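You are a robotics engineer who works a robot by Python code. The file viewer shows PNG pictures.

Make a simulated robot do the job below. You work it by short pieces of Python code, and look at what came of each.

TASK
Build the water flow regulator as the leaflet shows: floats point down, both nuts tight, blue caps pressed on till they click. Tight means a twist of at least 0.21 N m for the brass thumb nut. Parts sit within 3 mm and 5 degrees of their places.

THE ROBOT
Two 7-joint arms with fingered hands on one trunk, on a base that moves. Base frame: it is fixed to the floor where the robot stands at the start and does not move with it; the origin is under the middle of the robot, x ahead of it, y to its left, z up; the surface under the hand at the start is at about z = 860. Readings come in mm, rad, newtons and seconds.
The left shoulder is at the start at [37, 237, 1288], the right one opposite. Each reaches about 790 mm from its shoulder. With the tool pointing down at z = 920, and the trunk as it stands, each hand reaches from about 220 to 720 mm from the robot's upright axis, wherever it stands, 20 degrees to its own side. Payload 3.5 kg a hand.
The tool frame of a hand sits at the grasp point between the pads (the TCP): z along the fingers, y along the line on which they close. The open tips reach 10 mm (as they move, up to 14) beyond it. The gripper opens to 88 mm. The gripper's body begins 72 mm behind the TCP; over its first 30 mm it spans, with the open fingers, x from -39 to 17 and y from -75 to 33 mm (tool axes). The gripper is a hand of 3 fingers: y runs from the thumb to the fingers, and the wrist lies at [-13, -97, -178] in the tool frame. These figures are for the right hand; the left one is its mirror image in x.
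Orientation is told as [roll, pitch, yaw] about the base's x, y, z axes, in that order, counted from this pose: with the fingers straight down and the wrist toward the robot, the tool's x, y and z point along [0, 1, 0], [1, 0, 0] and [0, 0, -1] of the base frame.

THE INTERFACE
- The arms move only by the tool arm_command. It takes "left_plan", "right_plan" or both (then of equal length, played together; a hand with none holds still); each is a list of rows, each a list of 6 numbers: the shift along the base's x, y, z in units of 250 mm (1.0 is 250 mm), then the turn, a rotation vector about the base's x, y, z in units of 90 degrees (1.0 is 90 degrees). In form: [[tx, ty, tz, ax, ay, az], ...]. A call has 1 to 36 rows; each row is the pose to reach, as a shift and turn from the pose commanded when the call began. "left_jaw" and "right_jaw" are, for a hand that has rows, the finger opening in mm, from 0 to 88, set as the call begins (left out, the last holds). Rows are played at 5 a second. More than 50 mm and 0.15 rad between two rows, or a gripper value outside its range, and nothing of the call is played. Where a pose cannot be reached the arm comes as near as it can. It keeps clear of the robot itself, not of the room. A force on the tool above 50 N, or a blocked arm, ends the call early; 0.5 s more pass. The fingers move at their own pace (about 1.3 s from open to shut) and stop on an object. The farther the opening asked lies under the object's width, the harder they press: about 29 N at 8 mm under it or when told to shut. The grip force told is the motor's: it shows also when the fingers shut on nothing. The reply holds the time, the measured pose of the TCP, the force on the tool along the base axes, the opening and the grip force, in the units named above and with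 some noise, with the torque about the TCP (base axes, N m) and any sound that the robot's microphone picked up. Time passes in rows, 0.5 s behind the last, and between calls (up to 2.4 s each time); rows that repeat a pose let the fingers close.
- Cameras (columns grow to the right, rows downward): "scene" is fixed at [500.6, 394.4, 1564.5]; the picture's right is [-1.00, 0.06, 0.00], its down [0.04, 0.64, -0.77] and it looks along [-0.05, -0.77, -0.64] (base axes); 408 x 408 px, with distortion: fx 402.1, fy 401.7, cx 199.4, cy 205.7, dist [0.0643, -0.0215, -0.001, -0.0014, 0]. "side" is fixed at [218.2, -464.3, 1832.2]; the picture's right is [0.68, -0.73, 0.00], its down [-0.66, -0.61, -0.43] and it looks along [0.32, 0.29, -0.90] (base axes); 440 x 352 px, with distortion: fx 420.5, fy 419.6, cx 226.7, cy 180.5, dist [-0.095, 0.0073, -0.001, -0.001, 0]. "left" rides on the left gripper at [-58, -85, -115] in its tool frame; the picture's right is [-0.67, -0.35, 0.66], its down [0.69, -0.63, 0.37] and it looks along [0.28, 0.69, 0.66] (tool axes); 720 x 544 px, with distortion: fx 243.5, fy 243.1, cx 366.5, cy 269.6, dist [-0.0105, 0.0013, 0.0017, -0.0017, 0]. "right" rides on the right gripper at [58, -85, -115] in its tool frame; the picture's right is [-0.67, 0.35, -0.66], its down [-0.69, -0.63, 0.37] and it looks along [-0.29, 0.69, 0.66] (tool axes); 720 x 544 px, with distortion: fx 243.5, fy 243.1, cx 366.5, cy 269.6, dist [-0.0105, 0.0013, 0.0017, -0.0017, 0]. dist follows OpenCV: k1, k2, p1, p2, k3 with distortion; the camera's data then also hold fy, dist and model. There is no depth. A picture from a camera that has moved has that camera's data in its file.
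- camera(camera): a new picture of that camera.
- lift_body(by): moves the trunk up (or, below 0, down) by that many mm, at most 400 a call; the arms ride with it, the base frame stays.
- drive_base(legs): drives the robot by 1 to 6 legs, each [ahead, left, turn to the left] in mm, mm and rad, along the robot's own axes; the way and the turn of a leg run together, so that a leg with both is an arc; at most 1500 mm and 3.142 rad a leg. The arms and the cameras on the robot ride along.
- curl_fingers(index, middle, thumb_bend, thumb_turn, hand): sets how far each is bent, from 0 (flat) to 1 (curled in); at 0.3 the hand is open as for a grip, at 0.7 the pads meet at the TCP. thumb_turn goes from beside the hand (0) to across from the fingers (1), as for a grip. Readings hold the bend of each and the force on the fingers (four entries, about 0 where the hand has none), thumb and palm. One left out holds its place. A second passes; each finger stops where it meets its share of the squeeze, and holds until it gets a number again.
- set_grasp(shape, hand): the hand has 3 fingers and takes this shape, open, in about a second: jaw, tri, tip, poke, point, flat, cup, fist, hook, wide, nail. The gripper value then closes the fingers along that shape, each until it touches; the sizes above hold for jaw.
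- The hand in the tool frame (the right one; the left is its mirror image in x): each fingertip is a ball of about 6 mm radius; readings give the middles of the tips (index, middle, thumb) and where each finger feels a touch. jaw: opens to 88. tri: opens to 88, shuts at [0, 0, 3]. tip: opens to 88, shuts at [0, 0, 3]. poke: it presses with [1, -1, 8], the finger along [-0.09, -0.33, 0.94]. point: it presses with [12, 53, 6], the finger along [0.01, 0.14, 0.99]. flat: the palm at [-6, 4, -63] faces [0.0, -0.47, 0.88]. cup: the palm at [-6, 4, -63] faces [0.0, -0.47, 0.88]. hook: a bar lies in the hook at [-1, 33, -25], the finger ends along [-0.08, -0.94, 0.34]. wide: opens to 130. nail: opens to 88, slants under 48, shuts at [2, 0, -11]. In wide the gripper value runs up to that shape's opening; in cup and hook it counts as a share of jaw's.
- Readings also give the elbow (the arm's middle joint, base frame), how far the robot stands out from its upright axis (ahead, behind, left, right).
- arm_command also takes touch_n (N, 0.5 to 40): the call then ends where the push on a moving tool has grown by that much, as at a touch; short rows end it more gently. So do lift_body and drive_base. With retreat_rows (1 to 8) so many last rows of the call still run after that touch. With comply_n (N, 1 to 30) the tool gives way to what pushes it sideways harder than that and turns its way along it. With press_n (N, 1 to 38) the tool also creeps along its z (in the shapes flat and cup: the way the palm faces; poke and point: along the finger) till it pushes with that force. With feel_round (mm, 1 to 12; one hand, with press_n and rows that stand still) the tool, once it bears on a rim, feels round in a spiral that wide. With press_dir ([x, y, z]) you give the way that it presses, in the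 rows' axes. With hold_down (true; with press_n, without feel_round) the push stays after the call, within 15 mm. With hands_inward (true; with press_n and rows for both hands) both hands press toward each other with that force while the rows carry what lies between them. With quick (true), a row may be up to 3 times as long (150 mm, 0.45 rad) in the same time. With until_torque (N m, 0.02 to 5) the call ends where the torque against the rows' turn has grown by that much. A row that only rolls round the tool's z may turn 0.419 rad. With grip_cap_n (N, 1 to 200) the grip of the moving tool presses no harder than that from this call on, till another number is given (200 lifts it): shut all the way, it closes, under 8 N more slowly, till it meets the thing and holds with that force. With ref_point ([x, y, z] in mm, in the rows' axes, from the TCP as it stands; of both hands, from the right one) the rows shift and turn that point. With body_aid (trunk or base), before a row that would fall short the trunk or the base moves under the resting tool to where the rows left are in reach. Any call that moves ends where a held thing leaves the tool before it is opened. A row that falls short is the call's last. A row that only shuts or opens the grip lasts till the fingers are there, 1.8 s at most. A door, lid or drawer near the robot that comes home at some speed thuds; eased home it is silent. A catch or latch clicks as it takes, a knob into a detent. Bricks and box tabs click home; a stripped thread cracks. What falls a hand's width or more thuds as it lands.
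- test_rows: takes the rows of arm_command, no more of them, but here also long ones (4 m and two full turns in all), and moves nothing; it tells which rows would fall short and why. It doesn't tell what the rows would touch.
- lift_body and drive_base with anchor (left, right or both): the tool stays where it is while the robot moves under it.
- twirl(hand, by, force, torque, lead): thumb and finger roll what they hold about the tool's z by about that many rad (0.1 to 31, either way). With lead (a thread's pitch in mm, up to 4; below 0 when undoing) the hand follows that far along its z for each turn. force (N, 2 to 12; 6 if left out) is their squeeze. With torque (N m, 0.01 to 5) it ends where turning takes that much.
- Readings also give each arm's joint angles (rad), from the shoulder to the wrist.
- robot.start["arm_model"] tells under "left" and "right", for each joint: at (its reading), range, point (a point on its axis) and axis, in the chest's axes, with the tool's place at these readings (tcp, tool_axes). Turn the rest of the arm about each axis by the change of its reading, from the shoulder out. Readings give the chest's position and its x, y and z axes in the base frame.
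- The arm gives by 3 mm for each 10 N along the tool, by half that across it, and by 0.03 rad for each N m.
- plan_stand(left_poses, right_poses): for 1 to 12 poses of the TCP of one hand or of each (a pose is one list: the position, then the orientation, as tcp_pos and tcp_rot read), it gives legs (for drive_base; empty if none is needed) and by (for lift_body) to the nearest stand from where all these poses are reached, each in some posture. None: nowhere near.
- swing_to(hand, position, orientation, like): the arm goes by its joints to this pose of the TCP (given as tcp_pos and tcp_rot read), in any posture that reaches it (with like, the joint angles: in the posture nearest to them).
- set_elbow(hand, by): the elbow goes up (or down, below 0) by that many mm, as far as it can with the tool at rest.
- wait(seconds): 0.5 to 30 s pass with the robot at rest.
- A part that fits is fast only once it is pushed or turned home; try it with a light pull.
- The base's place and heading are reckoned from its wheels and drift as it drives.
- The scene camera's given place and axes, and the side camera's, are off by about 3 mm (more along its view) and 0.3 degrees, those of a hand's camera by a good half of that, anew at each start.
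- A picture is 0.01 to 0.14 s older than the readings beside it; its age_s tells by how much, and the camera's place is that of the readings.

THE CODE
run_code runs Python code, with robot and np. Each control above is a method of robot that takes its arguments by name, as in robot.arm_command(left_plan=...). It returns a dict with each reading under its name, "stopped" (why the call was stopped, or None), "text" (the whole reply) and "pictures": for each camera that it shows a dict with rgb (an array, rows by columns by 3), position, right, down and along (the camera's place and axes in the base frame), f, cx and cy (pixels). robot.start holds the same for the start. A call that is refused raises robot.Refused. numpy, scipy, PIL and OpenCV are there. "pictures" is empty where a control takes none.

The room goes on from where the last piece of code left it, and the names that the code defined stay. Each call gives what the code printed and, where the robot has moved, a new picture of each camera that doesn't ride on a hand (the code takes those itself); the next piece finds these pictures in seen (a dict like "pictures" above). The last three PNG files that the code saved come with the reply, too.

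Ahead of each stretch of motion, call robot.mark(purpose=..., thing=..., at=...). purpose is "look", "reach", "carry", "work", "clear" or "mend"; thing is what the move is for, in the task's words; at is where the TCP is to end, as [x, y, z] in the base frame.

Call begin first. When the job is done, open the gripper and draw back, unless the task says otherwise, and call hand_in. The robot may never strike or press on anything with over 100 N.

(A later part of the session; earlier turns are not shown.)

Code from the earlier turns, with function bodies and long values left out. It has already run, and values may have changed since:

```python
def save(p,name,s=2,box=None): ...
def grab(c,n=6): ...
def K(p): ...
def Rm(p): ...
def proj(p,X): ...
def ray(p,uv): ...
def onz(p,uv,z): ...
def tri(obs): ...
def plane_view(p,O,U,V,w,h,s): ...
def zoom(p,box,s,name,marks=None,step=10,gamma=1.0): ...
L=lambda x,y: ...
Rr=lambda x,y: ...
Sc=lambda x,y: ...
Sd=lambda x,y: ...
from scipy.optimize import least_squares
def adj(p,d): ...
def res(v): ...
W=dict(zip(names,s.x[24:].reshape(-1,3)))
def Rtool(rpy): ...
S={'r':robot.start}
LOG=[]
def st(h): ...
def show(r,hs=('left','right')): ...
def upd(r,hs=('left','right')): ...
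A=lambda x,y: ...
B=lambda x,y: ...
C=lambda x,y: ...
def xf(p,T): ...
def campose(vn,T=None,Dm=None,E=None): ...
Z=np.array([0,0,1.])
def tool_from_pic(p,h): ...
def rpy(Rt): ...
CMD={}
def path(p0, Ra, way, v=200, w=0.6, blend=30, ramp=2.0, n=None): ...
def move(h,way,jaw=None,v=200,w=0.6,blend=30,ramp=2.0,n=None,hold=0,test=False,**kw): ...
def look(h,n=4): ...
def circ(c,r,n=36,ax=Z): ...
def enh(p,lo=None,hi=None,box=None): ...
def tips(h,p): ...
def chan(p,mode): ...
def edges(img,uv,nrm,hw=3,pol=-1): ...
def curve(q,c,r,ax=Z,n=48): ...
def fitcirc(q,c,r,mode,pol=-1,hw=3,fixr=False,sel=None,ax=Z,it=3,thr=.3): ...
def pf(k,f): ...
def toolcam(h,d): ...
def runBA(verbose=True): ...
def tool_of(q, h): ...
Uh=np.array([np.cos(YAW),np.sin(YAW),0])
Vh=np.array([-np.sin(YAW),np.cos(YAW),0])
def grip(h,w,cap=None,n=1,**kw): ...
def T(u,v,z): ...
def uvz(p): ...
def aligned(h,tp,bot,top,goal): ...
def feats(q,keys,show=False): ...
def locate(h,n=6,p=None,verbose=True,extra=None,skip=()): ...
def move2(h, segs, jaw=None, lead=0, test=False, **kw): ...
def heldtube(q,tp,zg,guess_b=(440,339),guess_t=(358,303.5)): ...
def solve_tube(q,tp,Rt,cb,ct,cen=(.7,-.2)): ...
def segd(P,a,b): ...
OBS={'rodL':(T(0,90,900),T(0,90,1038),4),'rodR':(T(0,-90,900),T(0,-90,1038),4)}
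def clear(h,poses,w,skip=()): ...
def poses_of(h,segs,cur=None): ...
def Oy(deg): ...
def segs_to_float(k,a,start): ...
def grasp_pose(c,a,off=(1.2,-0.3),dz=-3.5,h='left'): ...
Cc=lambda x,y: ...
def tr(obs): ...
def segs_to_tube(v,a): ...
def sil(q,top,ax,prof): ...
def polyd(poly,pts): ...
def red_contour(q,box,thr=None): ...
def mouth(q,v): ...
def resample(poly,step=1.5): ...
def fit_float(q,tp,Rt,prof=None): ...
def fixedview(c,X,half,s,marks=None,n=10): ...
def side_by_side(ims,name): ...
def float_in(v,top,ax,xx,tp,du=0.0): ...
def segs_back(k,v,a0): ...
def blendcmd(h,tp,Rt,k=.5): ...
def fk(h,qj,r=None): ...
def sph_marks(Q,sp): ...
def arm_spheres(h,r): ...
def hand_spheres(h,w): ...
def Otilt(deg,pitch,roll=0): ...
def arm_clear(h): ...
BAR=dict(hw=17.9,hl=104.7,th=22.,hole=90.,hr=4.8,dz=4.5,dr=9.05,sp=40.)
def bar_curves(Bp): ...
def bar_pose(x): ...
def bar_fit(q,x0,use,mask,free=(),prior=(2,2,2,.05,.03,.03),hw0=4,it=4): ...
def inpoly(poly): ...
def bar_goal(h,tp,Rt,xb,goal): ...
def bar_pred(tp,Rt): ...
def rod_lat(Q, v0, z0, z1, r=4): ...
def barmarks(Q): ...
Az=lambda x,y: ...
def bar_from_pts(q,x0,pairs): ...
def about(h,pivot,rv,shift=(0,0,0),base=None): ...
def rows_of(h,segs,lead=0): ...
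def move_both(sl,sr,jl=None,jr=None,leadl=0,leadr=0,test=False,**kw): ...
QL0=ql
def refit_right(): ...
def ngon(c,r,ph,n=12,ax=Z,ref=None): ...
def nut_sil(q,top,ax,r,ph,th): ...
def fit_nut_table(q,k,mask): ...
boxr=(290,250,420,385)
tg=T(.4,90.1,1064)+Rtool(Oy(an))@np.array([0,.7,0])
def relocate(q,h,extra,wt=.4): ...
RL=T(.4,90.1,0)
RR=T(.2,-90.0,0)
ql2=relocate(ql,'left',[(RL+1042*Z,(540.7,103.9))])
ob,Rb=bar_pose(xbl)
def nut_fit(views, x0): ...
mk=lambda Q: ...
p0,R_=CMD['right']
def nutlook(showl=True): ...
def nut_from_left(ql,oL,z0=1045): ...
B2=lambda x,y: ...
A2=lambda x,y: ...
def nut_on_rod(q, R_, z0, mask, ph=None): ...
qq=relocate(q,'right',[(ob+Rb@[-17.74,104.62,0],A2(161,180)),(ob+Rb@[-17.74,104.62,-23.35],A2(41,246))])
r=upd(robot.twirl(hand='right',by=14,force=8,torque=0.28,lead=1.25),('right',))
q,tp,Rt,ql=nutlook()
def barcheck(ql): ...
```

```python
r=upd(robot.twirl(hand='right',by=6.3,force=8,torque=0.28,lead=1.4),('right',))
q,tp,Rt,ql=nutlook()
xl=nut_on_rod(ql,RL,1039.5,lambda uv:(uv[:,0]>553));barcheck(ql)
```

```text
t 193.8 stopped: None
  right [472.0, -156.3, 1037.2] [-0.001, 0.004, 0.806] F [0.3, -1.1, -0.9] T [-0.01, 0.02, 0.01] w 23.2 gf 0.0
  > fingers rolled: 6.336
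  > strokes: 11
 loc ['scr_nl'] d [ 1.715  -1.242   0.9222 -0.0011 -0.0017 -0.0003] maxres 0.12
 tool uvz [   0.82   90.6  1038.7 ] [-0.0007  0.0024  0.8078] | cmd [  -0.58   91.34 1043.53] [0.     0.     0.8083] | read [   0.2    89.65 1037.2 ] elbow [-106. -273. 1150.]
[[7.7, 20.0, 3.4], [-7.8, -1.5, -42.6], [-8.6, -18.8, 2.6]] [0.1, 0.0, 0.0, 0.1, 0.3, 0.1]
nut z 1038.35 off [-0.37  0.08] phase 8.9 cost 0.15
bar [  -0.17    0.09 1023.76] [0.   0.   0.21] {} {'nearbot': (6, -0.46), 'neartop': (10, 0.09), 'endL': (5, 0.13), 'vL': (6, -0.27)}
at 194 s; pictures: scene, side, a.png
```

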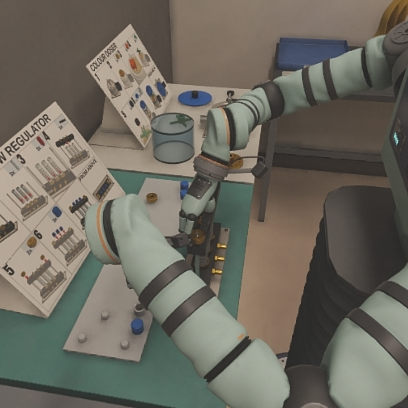

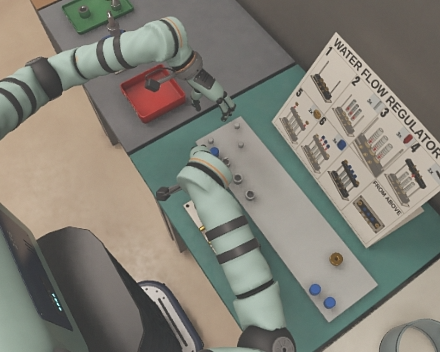

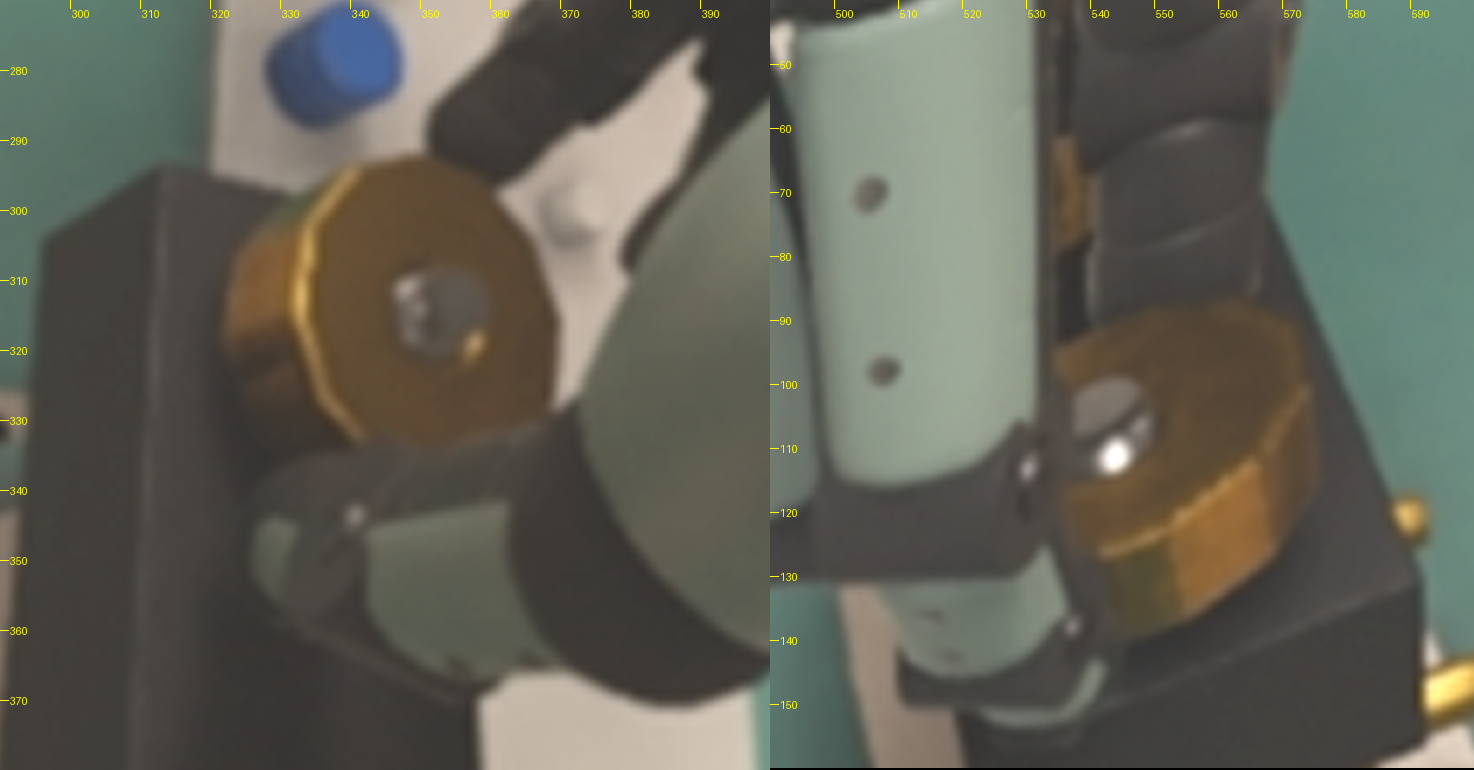

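```python
def bar_fit_multi(views,x0,prior=(1,1,3,.03,.02,.01),it=4,hw0=4):
    x=np.array(x0,float)
    def pts(Q,x,use):
        o,R_=bar_pose(x);c=bar_curves(BAR)
        c['endLbot']=np.linspace([-16,BAR['hl'],-BAR['th']],[16,BAR['hl'],-BAR['th']],14);c['endRbot']=c['endLbot']*[1,-1,1]
        c['vLf']=c['vL']*[-1,1,1];c['vRf']=c['vR']*[-1,1,1];c['farbot']=c['nearbot']*[-1,1,1]
        return {k:proj(Q,o+c[k]@R_.T) for k in use}
    for i in range(it):
        E=[]
        for Q,use,mask in views:
            imgs={m:chan(Q,m) for m in('gray','brass')};Ev={}
            for k,uv in pts(Q,x,use).items():
                closed=k[0] in 'hd'
                d=np.roll(uv,-1,0)-np.roll(uv,1,0) if closed else np.gradient(uv,axis=0);nr=np.c_[d[:,1],-d[:,0]];nr/=np.linalg.norm(nr,axis=1)[:,None]
                if closed and ((uv-uv.mean(0))*nr).sum()<0:nr=-nr
                e,g=edges(imgs['brass' if k[0]=='d' else 'gray'],uv,nr,hw0 if i==0 else 2,{'h':1,'d':-1}.get(k[0],0));m=mask(uv)&(g>0)
                if m.sum()>=3: m&=g>.3*np.percentile(g[m],75);Ev[k]=(e,nr,m)
            E.append(Ev)
        def f(x):
            out=[(x-x0)/np.array(prior)]
            for (Q,use,mask),Ev in zip(views,E):
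                P=pts(Q,x,list(Ev));out+=[((P[k]-e)*nr).sum(1)[m]/.5 for k,(e,nr,m) in Ev.items()]
            return np.concatenate(out)
        x=least_squares(f,x,loss='cauchy',x_scale=[1,1,1,.01,.01,.01]).x
    o,R_=bar_pose(x)
    print('bar',x[:3].round(2),np.degrees(x[3:]).round(2),'left hole',uvz(o+R_@[0,90,0]).round(1),'right hole',uvz(o+R_@[0,-90,0]).round(1))
    return x,[np.vstack([pts(Q,x,[k])[k][Ev[k][2]] for k in Ev]) for (Q,_,_),Ev in zip(views,E)]
fc=fitcirc(q,W['cap1'],11.2,'blue')
qq=relocate(q,'right',[(W['cap1'],fc['uv'])]+[(T(0,v,912.8),fitcirc(q,T(0,v,912.8),16.65,'brass',fixr=True,sel=lambda uv,nr:nr[:,0]<.1)['uv']) for v in(40,0)])
xt,mks=bar_fit_multi([(qq,('neartop','nearbot','far','vL','dL','dM'),lambda uv:(uv[:,0]<318)|(uv[:,1]>378)),(ql,('neartop','endL','vL','endLbot','vLf'),lambda uv:(uv[:,0]>577)|(uv[:,1]>156)|((uv[:,1]>143)&(uv[:,0]>548)))],np.array([-.5,0,1024.5,-.015,0,0]))
side_by_side([zoom(enh(qq,0,170),(190,270,400,544),4,None,marks=mks[0]),zoom(enh(ql,0,170),(480,0,620,200),5,None,marks=mks[1])],'a.png')
```

```text
reloc d [ 1.5345 -1.2218  1.2656 -0.0007 -0.0021 -0.0005] res [-0.  -0.1  0.2  0.2  0.  -0.1 -0.  -0. ]
bar [  -0.78    0.27 1026.7 ] [-2.8   0.23 -0.14] left hole [  -0.6   90.2 1022.3] right hole [  -1.   -89.6 1031.1]
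at 194 s; pictures: a.png
```

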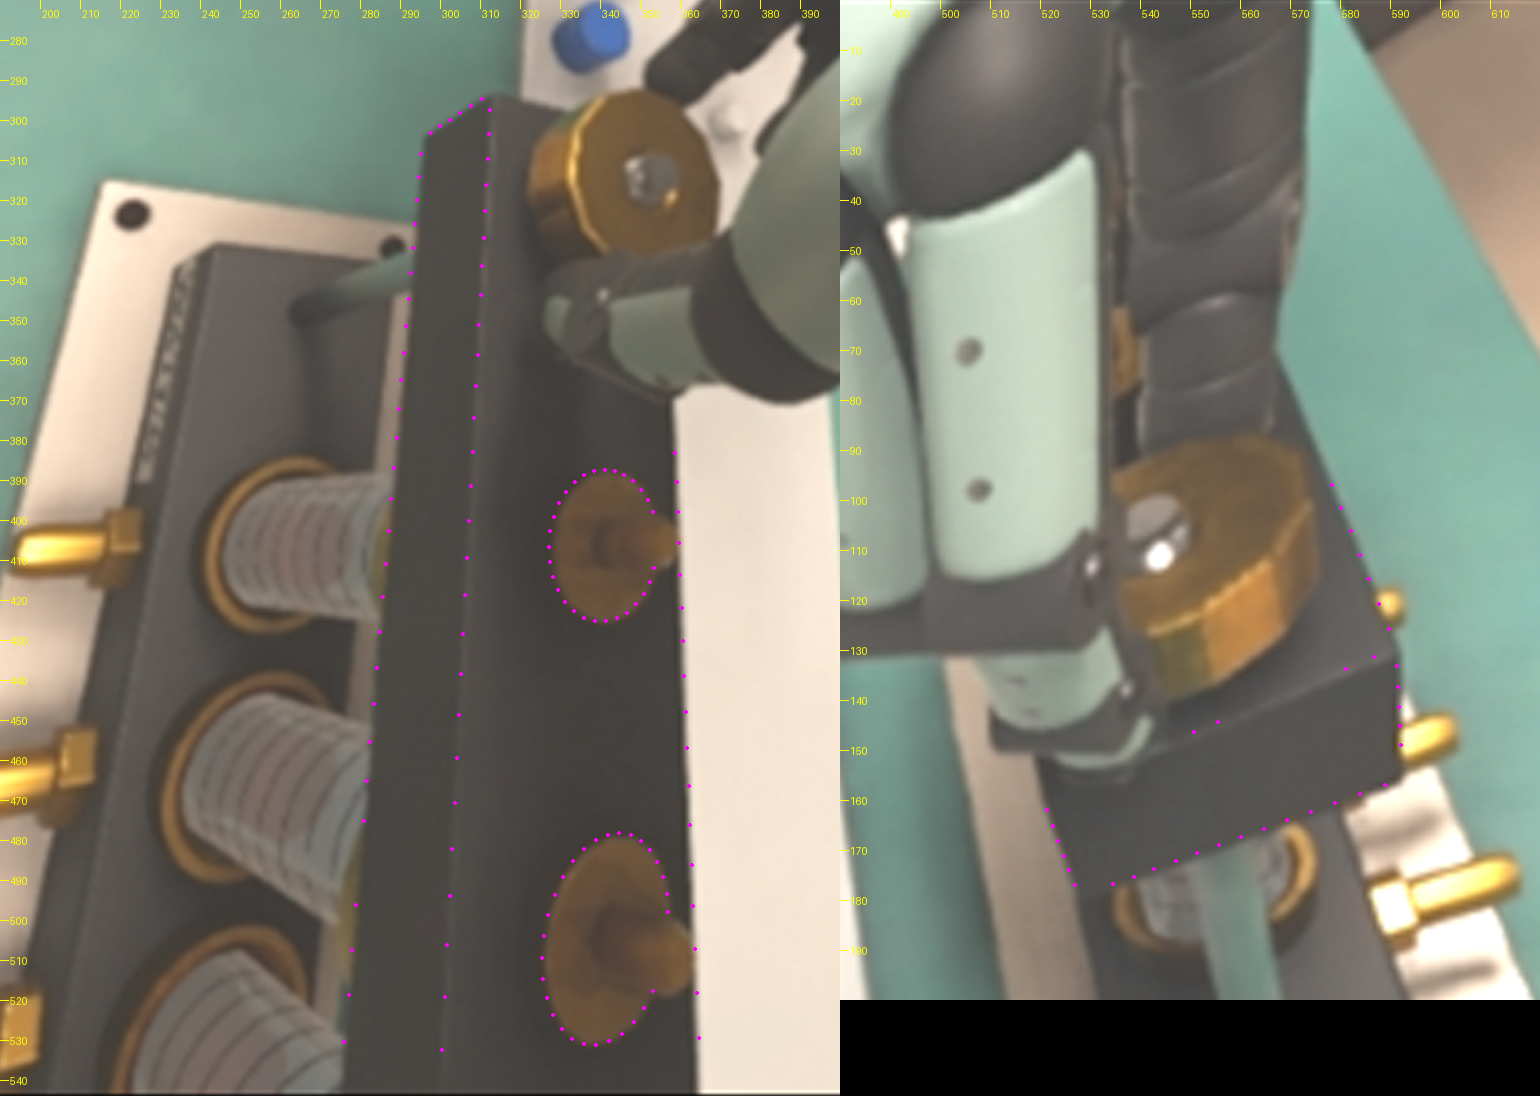

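```python
robot.mark(purpose='mend',thing='brass thumb nut',at=(st('right')[0]+1.4*Z).round(1).tolist())
r=upd(robot.twirl(hand='right',by=-6.3,force=8,lead=-1.4),('right',))
q,tp,Rt,ql=nutlook()
xl=nut_on_rod(ql,RL,1039.5,lambda uv:(uv[:,0]>553))
def tiltcheck(q,ql,x0):
    fc=fitcirc(q,W['cap1'],11.2,'blue')
    qq=relocate(q,'right',[(W['cap1'],fc['uv'])]+[(T(0,v,912.8),fitcirc(q,T(0,v,912.8),16.65,'brass',fixr=True,sel=lambda uv,nr:nr[:,0]<.1)['uv']) for v in(40,0)])
    xt,mks=bar_fit_multi([(qq,('neartop','nearbot','far','vL','dL','dM'),lambda uv:(uv[:,0]<318)|(uv[:,1]>378)),(ql,('neartop','endL','vL','endLbot','vLf'),lambda uv:(uv[:,0]>577)|(uv[:,1]>156)|((uv[:,1]>143)&(uv[:,0]>548)))],np.array(x0))
    side_by_side([zoom(enh(qq,0,170),(190,270,400,544),4,None,marks=mks[0]),zoom(enh(ql,0,170),(480,0,620,200),5,None,marks=mks[1])],'a.png')
    return qq,xt
qq,xt=tiltcheck(q,ql,[-.3,0,1024.3,-.005,0,0])
```

```text
t 262.2 stopped: None
  right [470.7, -156.4, 1039.1] [0.009, 0.004, 1.852] F [-0.7, -0.1, -0.5] T [0.0, 0.02, 0.02] w 32.2 gf 0.2
  > fingers rolled: -6.301
  > strokes: 9
 loc ['scr_nl', 'cap1', 'hld3'] d [ 2.038   0.9517  0.6334  0.0006 -0.0015  0.0011] maxres 0.20
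 tool uvz [  -0.03   90.95 1039.85] [0.0052 0.0059 1.8533] | cmd [  -0.58   91.34 1043.53] [0.     0.     0.8083] | read [  -1.04   89.24 1039.1 ] elbow [ -79. -241. 1208.]
[[0.7, 23.0, 3.8], [-6.8, -2.7, -40.2], [0.3, -24.7, 2.6]] [0.0, 0.0, 0.0, 0.0, 0.1, 0.0]
nut z 1039.51 off [ 0.01 -0.  ] phase 15.6 cost 0.11
 reloc d [ 2.2034  0.7712  0.6946  0.0014 -0.0016  0.0003] res [-0.3  0.2  0.1  0.1  0.1 -0.1  0.1  0.1  1.   1.2 -0.3 -1.3]
bar [   0.66    0.47 1021.11] [ 2.57  4.49 -0.41] left hole [   1.5   90.4 1025.1] right hole [  -0.1  -89.4 1017.1]
at 262 s; pictures: scene, side, a.png
```

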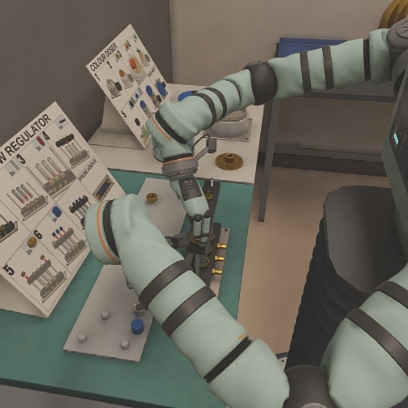

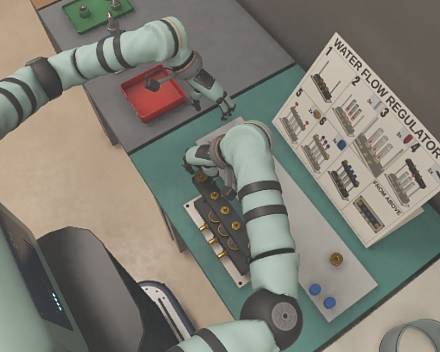

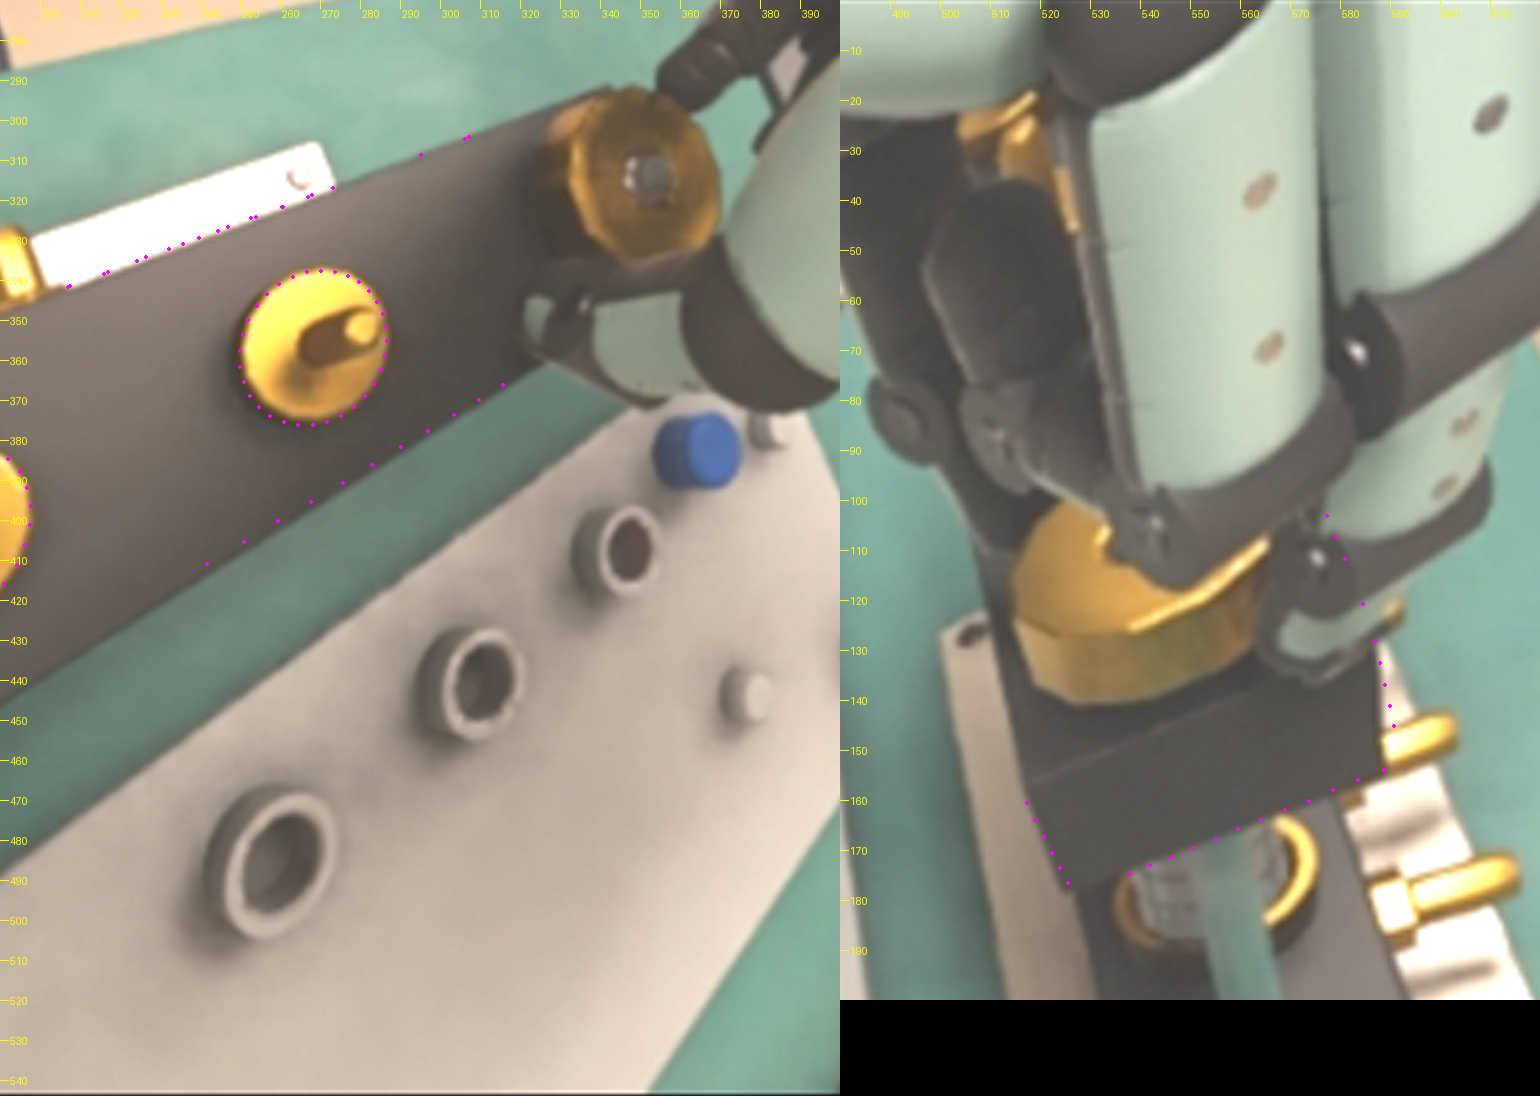

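```python
xt,mks=bar_fit_multi([(q,('neartop','far','dL','dM','dR'),lambda uv:(uv[:,0]<312)),(ql,('endL','vL','endLbot','vLf','far'),lambda uv:(uv[:,1]>140)|((uv[:,0]<512)&(uv[:,1]>116)))],np.array([.2,0,1024,0,0,0]),prior=(1,1,2,.02,.01,.01))
side_by_side([zoom(enh(q,0,200),(0,270,400,544),2.6,None,marks=mks[0]),zoom(enh(ql,0,170),(490,80,610,200),5,None,marks=mks[1])],'a.png')
```

```text
bar [   0.93   -0.46 1024.15] [-0.3   0.3  -0.19] left hole [   1.2   89.5 1023.7] right hole [   0.6  -90.5 1024.6]
at 262 s; pictures: a.png
```

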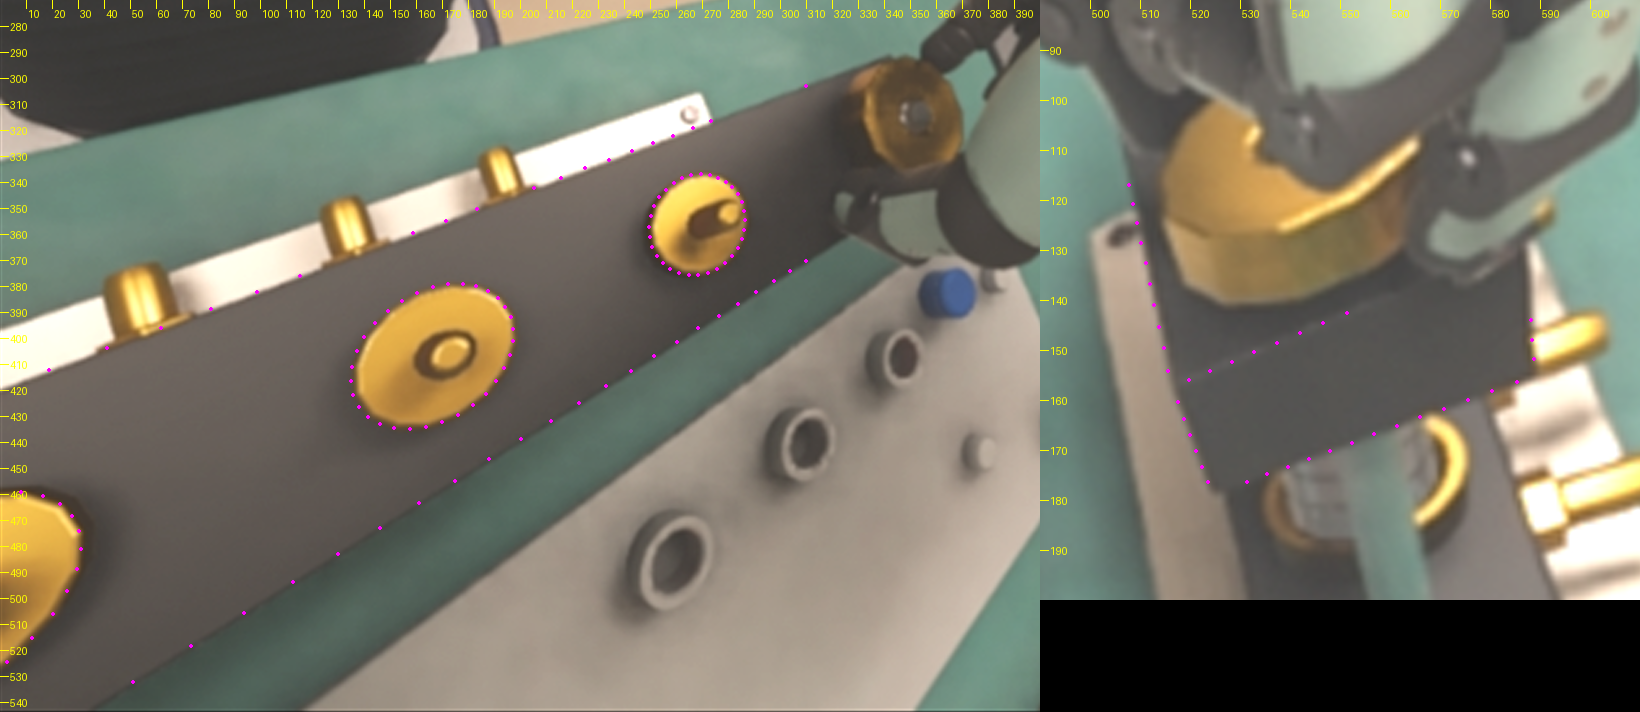

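```python
CMD['right']=(tp,Rt)
OBS['nutL']=(T(0,90,1030),T(0,90,1034),15)
an=47.5;gn=grasp_pose(W['nut2'],an,off=(0,-.5),dz=-2.4,h='right')
sg=[([(tp+42*Z,Oy(120)),(T(60,20,1090),Oy(100)),(T(170,-170,1010),Oy(58)),(gn+70*Z,Oy(an)),(gn+22*Z,Oy(an))],dict(v=200,w=.6,blend=35,ramp=2))]
print(clear('right',poses_of('right',sg),44))
robot.mark(purpose='reach',thing='second brass thumb nut',at=gn.round(1).tolist())
move2('right',sg,jaw=44,lead=2)
q,tp,Rt=locate('right');ql,_,_=locate('left',verbose=False)
zoom(q,(0,0,720,544),1.6,'a.png',step=50,marks=proj(q,np.array([W[k] for k in W if k[:2] in('ca','sc','hl') or k=='nut2'])))
side_by_side([zoom(enh(Q,0,200),(475,0,600,190),5.5,None) for Q in (QL0,ql)],'b.png')
for Q in (QL0,ql):
    xt,mks=bar_fit_multi([(Q,('endL','vL','endLbot','vLf','far','neartop','dL','dM'),lambda uv:(uv[:,1]>140)|(uv[:,1]<84)|(uv[:,0]>578)|(uv[:,0]<512))],np.array([.2,0,1024,0,0,0]),prior=(1,1,2,.02,.01,.01))
```

```text
{'rodL': (15.4, 0, 8), 'rodR': (86.4, 16, 8), 'tube-40': (92.4, 14, 8), 'tube0': (61.9, 0, 8), 'tube40': (35.1, 0, 8), 'bar': (4.3, 0, 8), 'stem-40': (73.7, 12, 8), 'stem0': (49.8, 0, 10), 'stem40': (17.4, 0, 9), 'nutL': (5.1, 0, 8)}
t 267.1 stopped: None
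  right [579.8, -477.5, 902.9] [0.008, 0.001, 0.587] F [-0.4, 0.1, 0.1] T [0.01, 0.02, 0.05] w 41.7 gf 0.1
  > right joints allow a turn about the tool's z of: [2.269, -0.524]
 loc ['cap2', 'hld3'] d [ 0.6454 -2.0098  1.1328 -0.001  -0.0003  0.0001] maxres 0.04
 tool uvz [ 180.71 -195.78  903.57] [ 0.0083 -0.0004  0.5878] | cmd [ 179.98 -196.53  904.3 ] [0.     0.     0.5901] | read [ 180.94 -196.92  902.9 ] elbow [-137. -378. 1157.]
bar [   0.28    0.6  1024.83] [-0.01 -0.13 -0.46] left hole [   1.    90.6 1024.8] right hole [  -0.4  -89.4 1024.8]
bar [   0.86    0.8  1024.77] [ 0.04 -0.15 -0.26] left hole [   1.3   90.8 1024.8] right hole [   0.5  -89.2 1024.7]
at 267 s; pictures: scene, side, a.png, b.png
```

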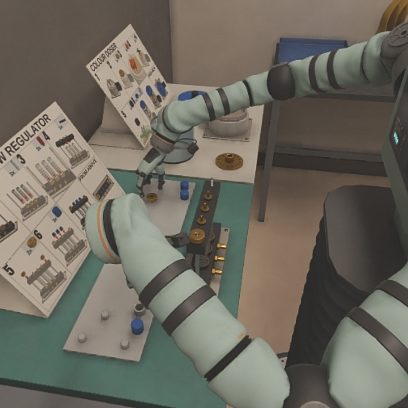

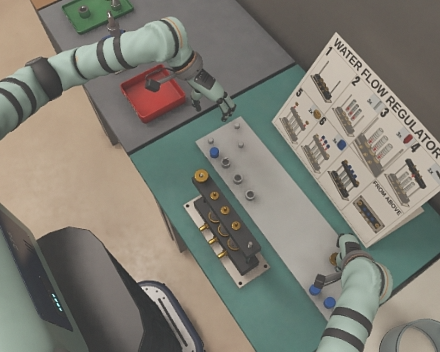

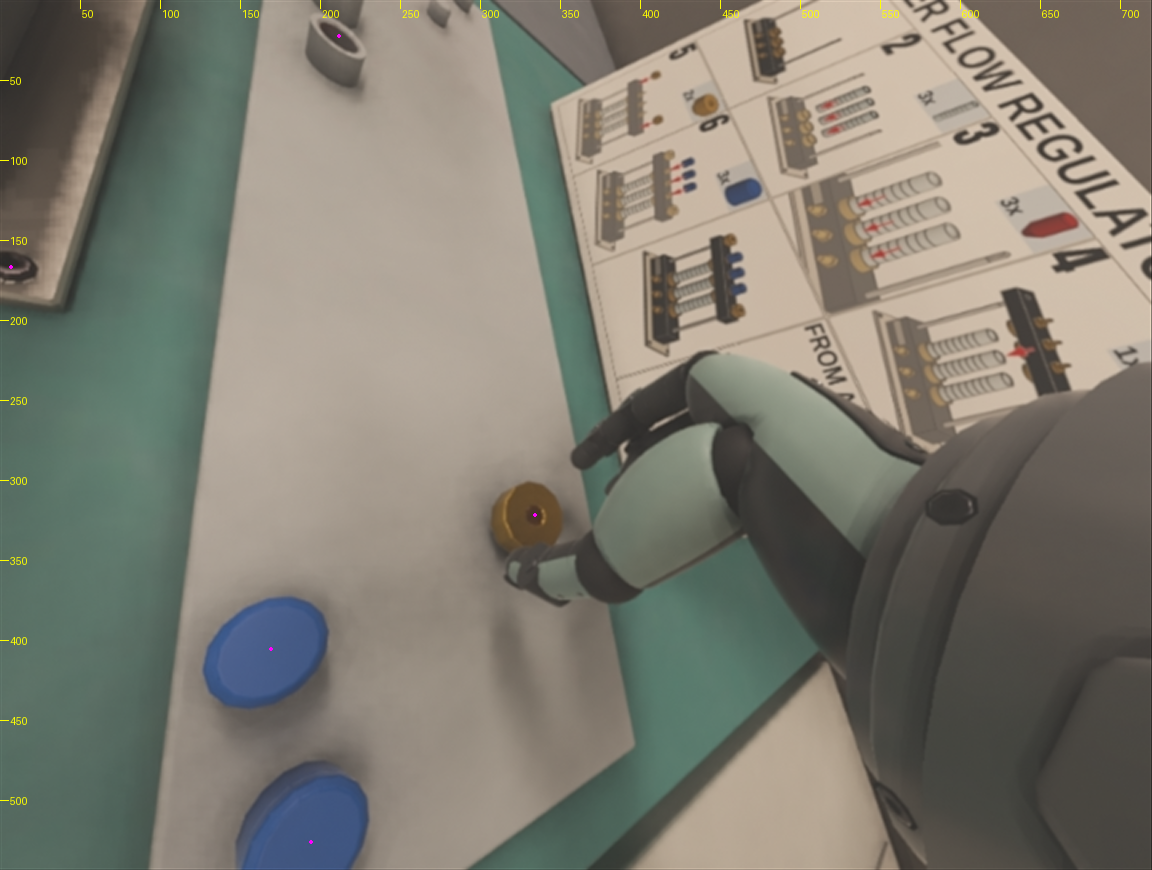

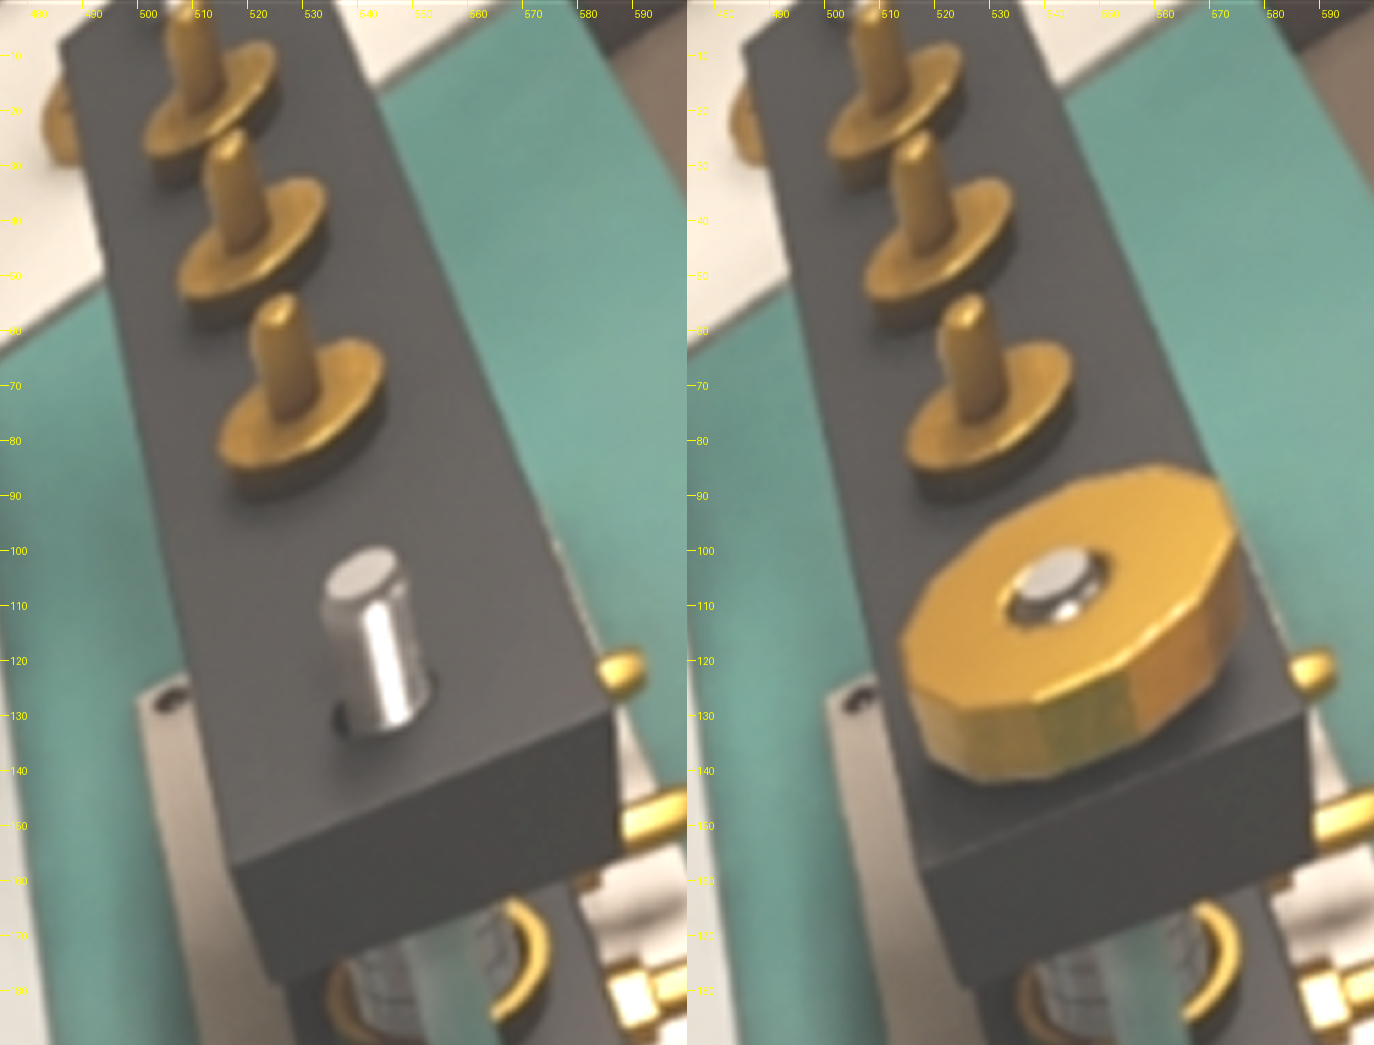

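```python
x2=fit_nut_table(q,'nut2',lambda uv:(uv[:,1]<336)|(uv[:,0]<316))
blendcmd('right',tp,Rt,.6)
c=np.r_[(x2[:2]+W['nut2'][:2])/2,884.3];gn=grasp_pose(c,an,off=(0,-.6),dz=-2.4,h='right')
move2('right',[([(gn,Oy(an))],dict(v=60,ramp=1))])
q,tp,Rt=locate('right');e=Rt.T@(c-tp);print('nut in tool',e)
assert abs(e[0])<1.6 and abs(e[1]+.6)<2 and -4<e[2]<-.8
r=grip('right',14,cap=7.5)
assert r['right_gripper_width']>18
p0=CMD['right'][0];an2=55
tg=RR+1063*Z+Rtool(Oy(an2))@np.array([0,1.2,0])
sg=[([(p0+90*Z,Oy(an)),(T(75,-125,1075),Oy(an2)),(tg+14*Z+6*Uh-3*Vh,Oy(an2))],dict(v=190,blend=40,ramp=2)),([(tg,Oy(an2))],dict(v=60,ramp=.5,n=2))]
print(clear('right',poses_of('right',sg),28))
robot.mark(purpose='carry',thing='second brass thumb nut',at=(RR+1043*Z).round(1).tolist())
move2('right',sg,grip_cap_n=12)
q,tp,Rt=locate('right');print(S['r']['right_fingertips'])
zoom(enh(q,0,200),(270,250,400,400),8,'a.png',marks=proj(q,circ(RR+1024*Z,3.9)))
zoom(q,(0,0,720,544),1.6,'c.png',step=50,marks=proj(q,np.array([W[k] for k in W if k[:2] in('ca','sc','hl')])))
```

```text
nut2 [ 179.72 -196.88  884.7 ] r 14.62 corner at 2.5 deg, thick 10.7 cost 0.029
t 268.0 stopped: None
  right [579.2, -480.3, 883.9] [-0.003, -0.003, 0.585] F [0.4, -0.5, -0.2] T [-0.03, -0.02, 0.0] w 41.7 gf 0.0
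  > right joints allow a turn about the tool's z of: [0.175, -0.524]
 loc [] d [0. 0. 0. 0. 0. 0.] maxres 0.00
 tool uvz [ 180.23 -199.31  883.93] [-0.0046  0.0004  0.5882] | cmd [ 180.09 -196.44  881.9 ] [0.     0.     0.5901] | read [ 181.02 -199.79  883.9 ] elbow [-138. -368. 1144.]
nut in tool [ 2.0445  1.4092 -0.3772]
Traceback (most recent call last):
  File "code80", line 7, in <module>
    assert abs(e[0])<1.6 and abs(e[1]+.6)<2 and -4<e[2]<-.8
           ^^^^^^^^^^^^^^^^^^^^^^^^^^^^^^^^^^^^^^^^^^^^^^^^
AssertionError
at 268 s; pictures: scene, side
```

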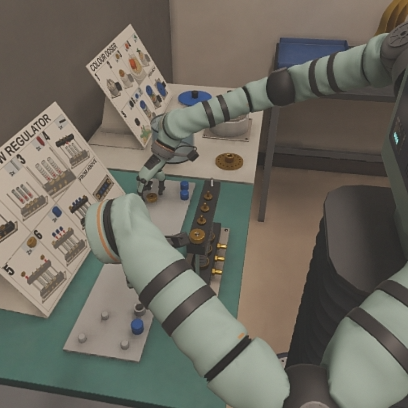

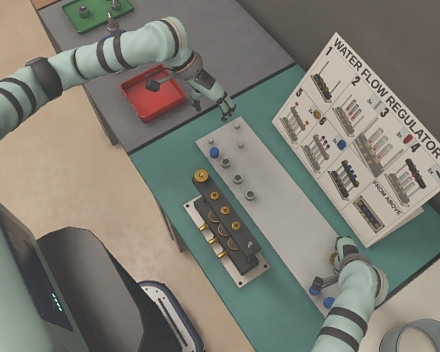

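```python
print(S['r']['right_joint angles'],LOG[-2]['right_joint angles'])
q,tp,Rt=locate('right')
W['nut2']=c
x2=fit_nut_table(q,'nut2',lambda uv:(uv[:,1]<328)&(uv[:,0]<366))
c2=np.r_[x2[:2],884.3];print('nut in tool',Rt.T@(c2-tp))
zoom(enh(q,0,200),boxr,7,'a.png',marks=proj(q,ngon(c2,14.7,x2[3])))
```

```text
[0.913, 0.667, -0.976, 0.993, 1.731, -0.862, -0.363] [0.932, 0.707, -0.983, 1.056, 1.742, -0.894, -0.298]
 loc [] d [0. 0. 0. 0. 0. 0.] maxres 0.00
 tool uvz [ 180.23 -199.31  883.93] [-0.0046  0.0004  0.5882] | cmd [ 180.09 -196.44  881.9 ] [0.     0.     0.5901] | read [ 181.02 -199.79  883.9 ] elbow [-138. -368. 1144.]
nut2 [ 179.02 -199.75  884.3 ] r 15.31 corner at 3.0 deg, thick 9.7 cost 0.014
nut in tool [ 0.5928 -1.144  -0.3695]
at 268 s; pictures: a.png
```

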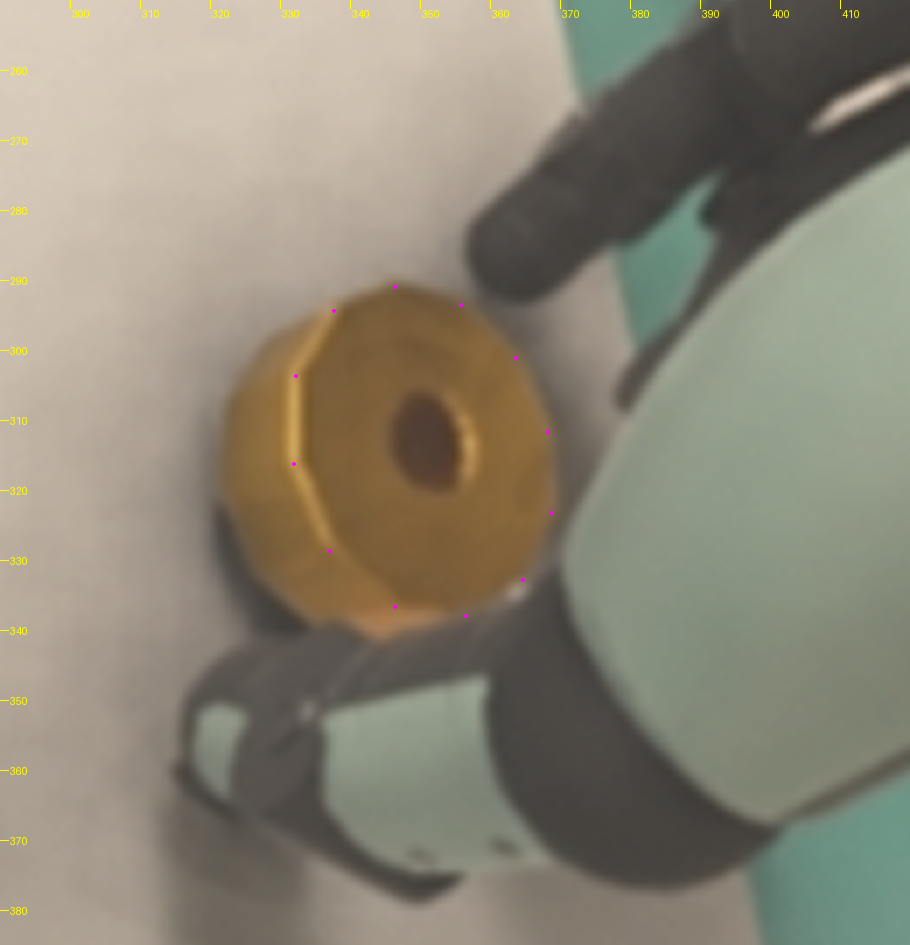

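```python
p0=CMD['right'][0];d=-1.6*Z+Rt@np.array([.4,0,0])
r=upd(robot.arm_command(right_plan=[list(d/250)+[0,0,0]]*7,right_jaw=14,grip_cap_n=7.5),('right',));print(r['right_fingertips'],r['right_finger forces'])
assert r['right_gripper_width']>18 and r['right_finger forces'][0]>3
CMD['right']=(c+[0,0,0]-2.2*Z-Rt@np.array([0,-1.1,0]),CMD['right'][1])
p0=CMD['right'][0];an2=55
tg=RR+1063*Z+Rtool(Oy(an2))@np.array([0,1.2,0])
sg=[([(p0+90*Z,Oy(an)),(T(75,-125,1075),Oy(an2)),(tg+14*Z+6*Uh-3*Vh,Oy(an2))],dict(v=190,blend=40,ramp=2)),([(tg,Oy(an2))],dict(v=60,ramp=.5,n=2))]
print(clear('right',poses_of('right',sg),28))
robot.mark(purpose='carry',thing='second brass thumb nut',at=(RR+1043*Z).round(1).tolist())
move2('right',sg,grip_cap_n=12)
q,tp,Rt=locate('right');print(S['r']['right_fingertips'])
zoom(enh(q,0,200),(270,250,400,400),8,'a.png',marks=proj(q,circ(RR+1024*Z,3.9)))
zoom(q,(0,0,720,544),1.6,'c.png',step=50,marks=proj(q,np.array([W[k] for k in W if k[:2] in('ca','sc','hl')])))
```

```text
t 269.5 stopped: None
  right [578.6, -479.7, 881.8] [-0.005, -0.003, 0.585] F [-0.3, -0.1, 0.1] T [-0.03, -0.03, -0.02] w 24.5 gf 8.0
  > right joints allow a turn about the tool's z of: [0.175, -0.524]
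[[0.3, 18.1, 3.3], [-7.5, -3.6, -47.3], [0.8, -17.2, 2.6]] [6.7, 0.0, 0.0, 0.0, 6.7, 0.0]
{'rodL': (144.8, 79, 17), 'rodR': (17.6, 79, 8), 'tube-40': (52.9, 79, 13), 'tube0': (76.4, 79, 13), 'tube40': (108.3, 79, 13), 'bar': (21.7, 79, 13), 'stem-40': (26.9, 79, 13), 'stem0': (62.4, 79, 15), 'stem40': (98.4, 79, 15), 'nutL': (135.2, 79, 17)}
t 272.6 stopped: None
  right [429.3, -331.6, 1063.0] [-0.007, 0.001, 0.721] F [0.1, 0.8, -0.6] T [0.0, 0.02, -0.02] w 22.4 gf 12.1
  > right joints allow a turn about the tool's z of: [1.396, -1.92]
 loc ['scr_nl', 'scr_nr', 'scr_fr', 'cap2', 'cap3'] d [ 0.9325 -1.2106  1.7564 -0.0014 -0.0014  0.0004] maxres 0.23
 tool uvz [   1.    -89.06 1062.06] [-0.0057 -0.0016  0.7239] | cmd [   0.89  -89.02 1063.  ] [0.    0.    0.721] | read [   0.19  -90.78 1063.  ] elbow [-158. -443. 1240.]
[[-0.4, 16.3, 2.6], [-7.1, -1.7, -48.4], [-0.1, -18.3, 2.5]]
at 273 s; pictures: scene, side, a.png, c.png
```

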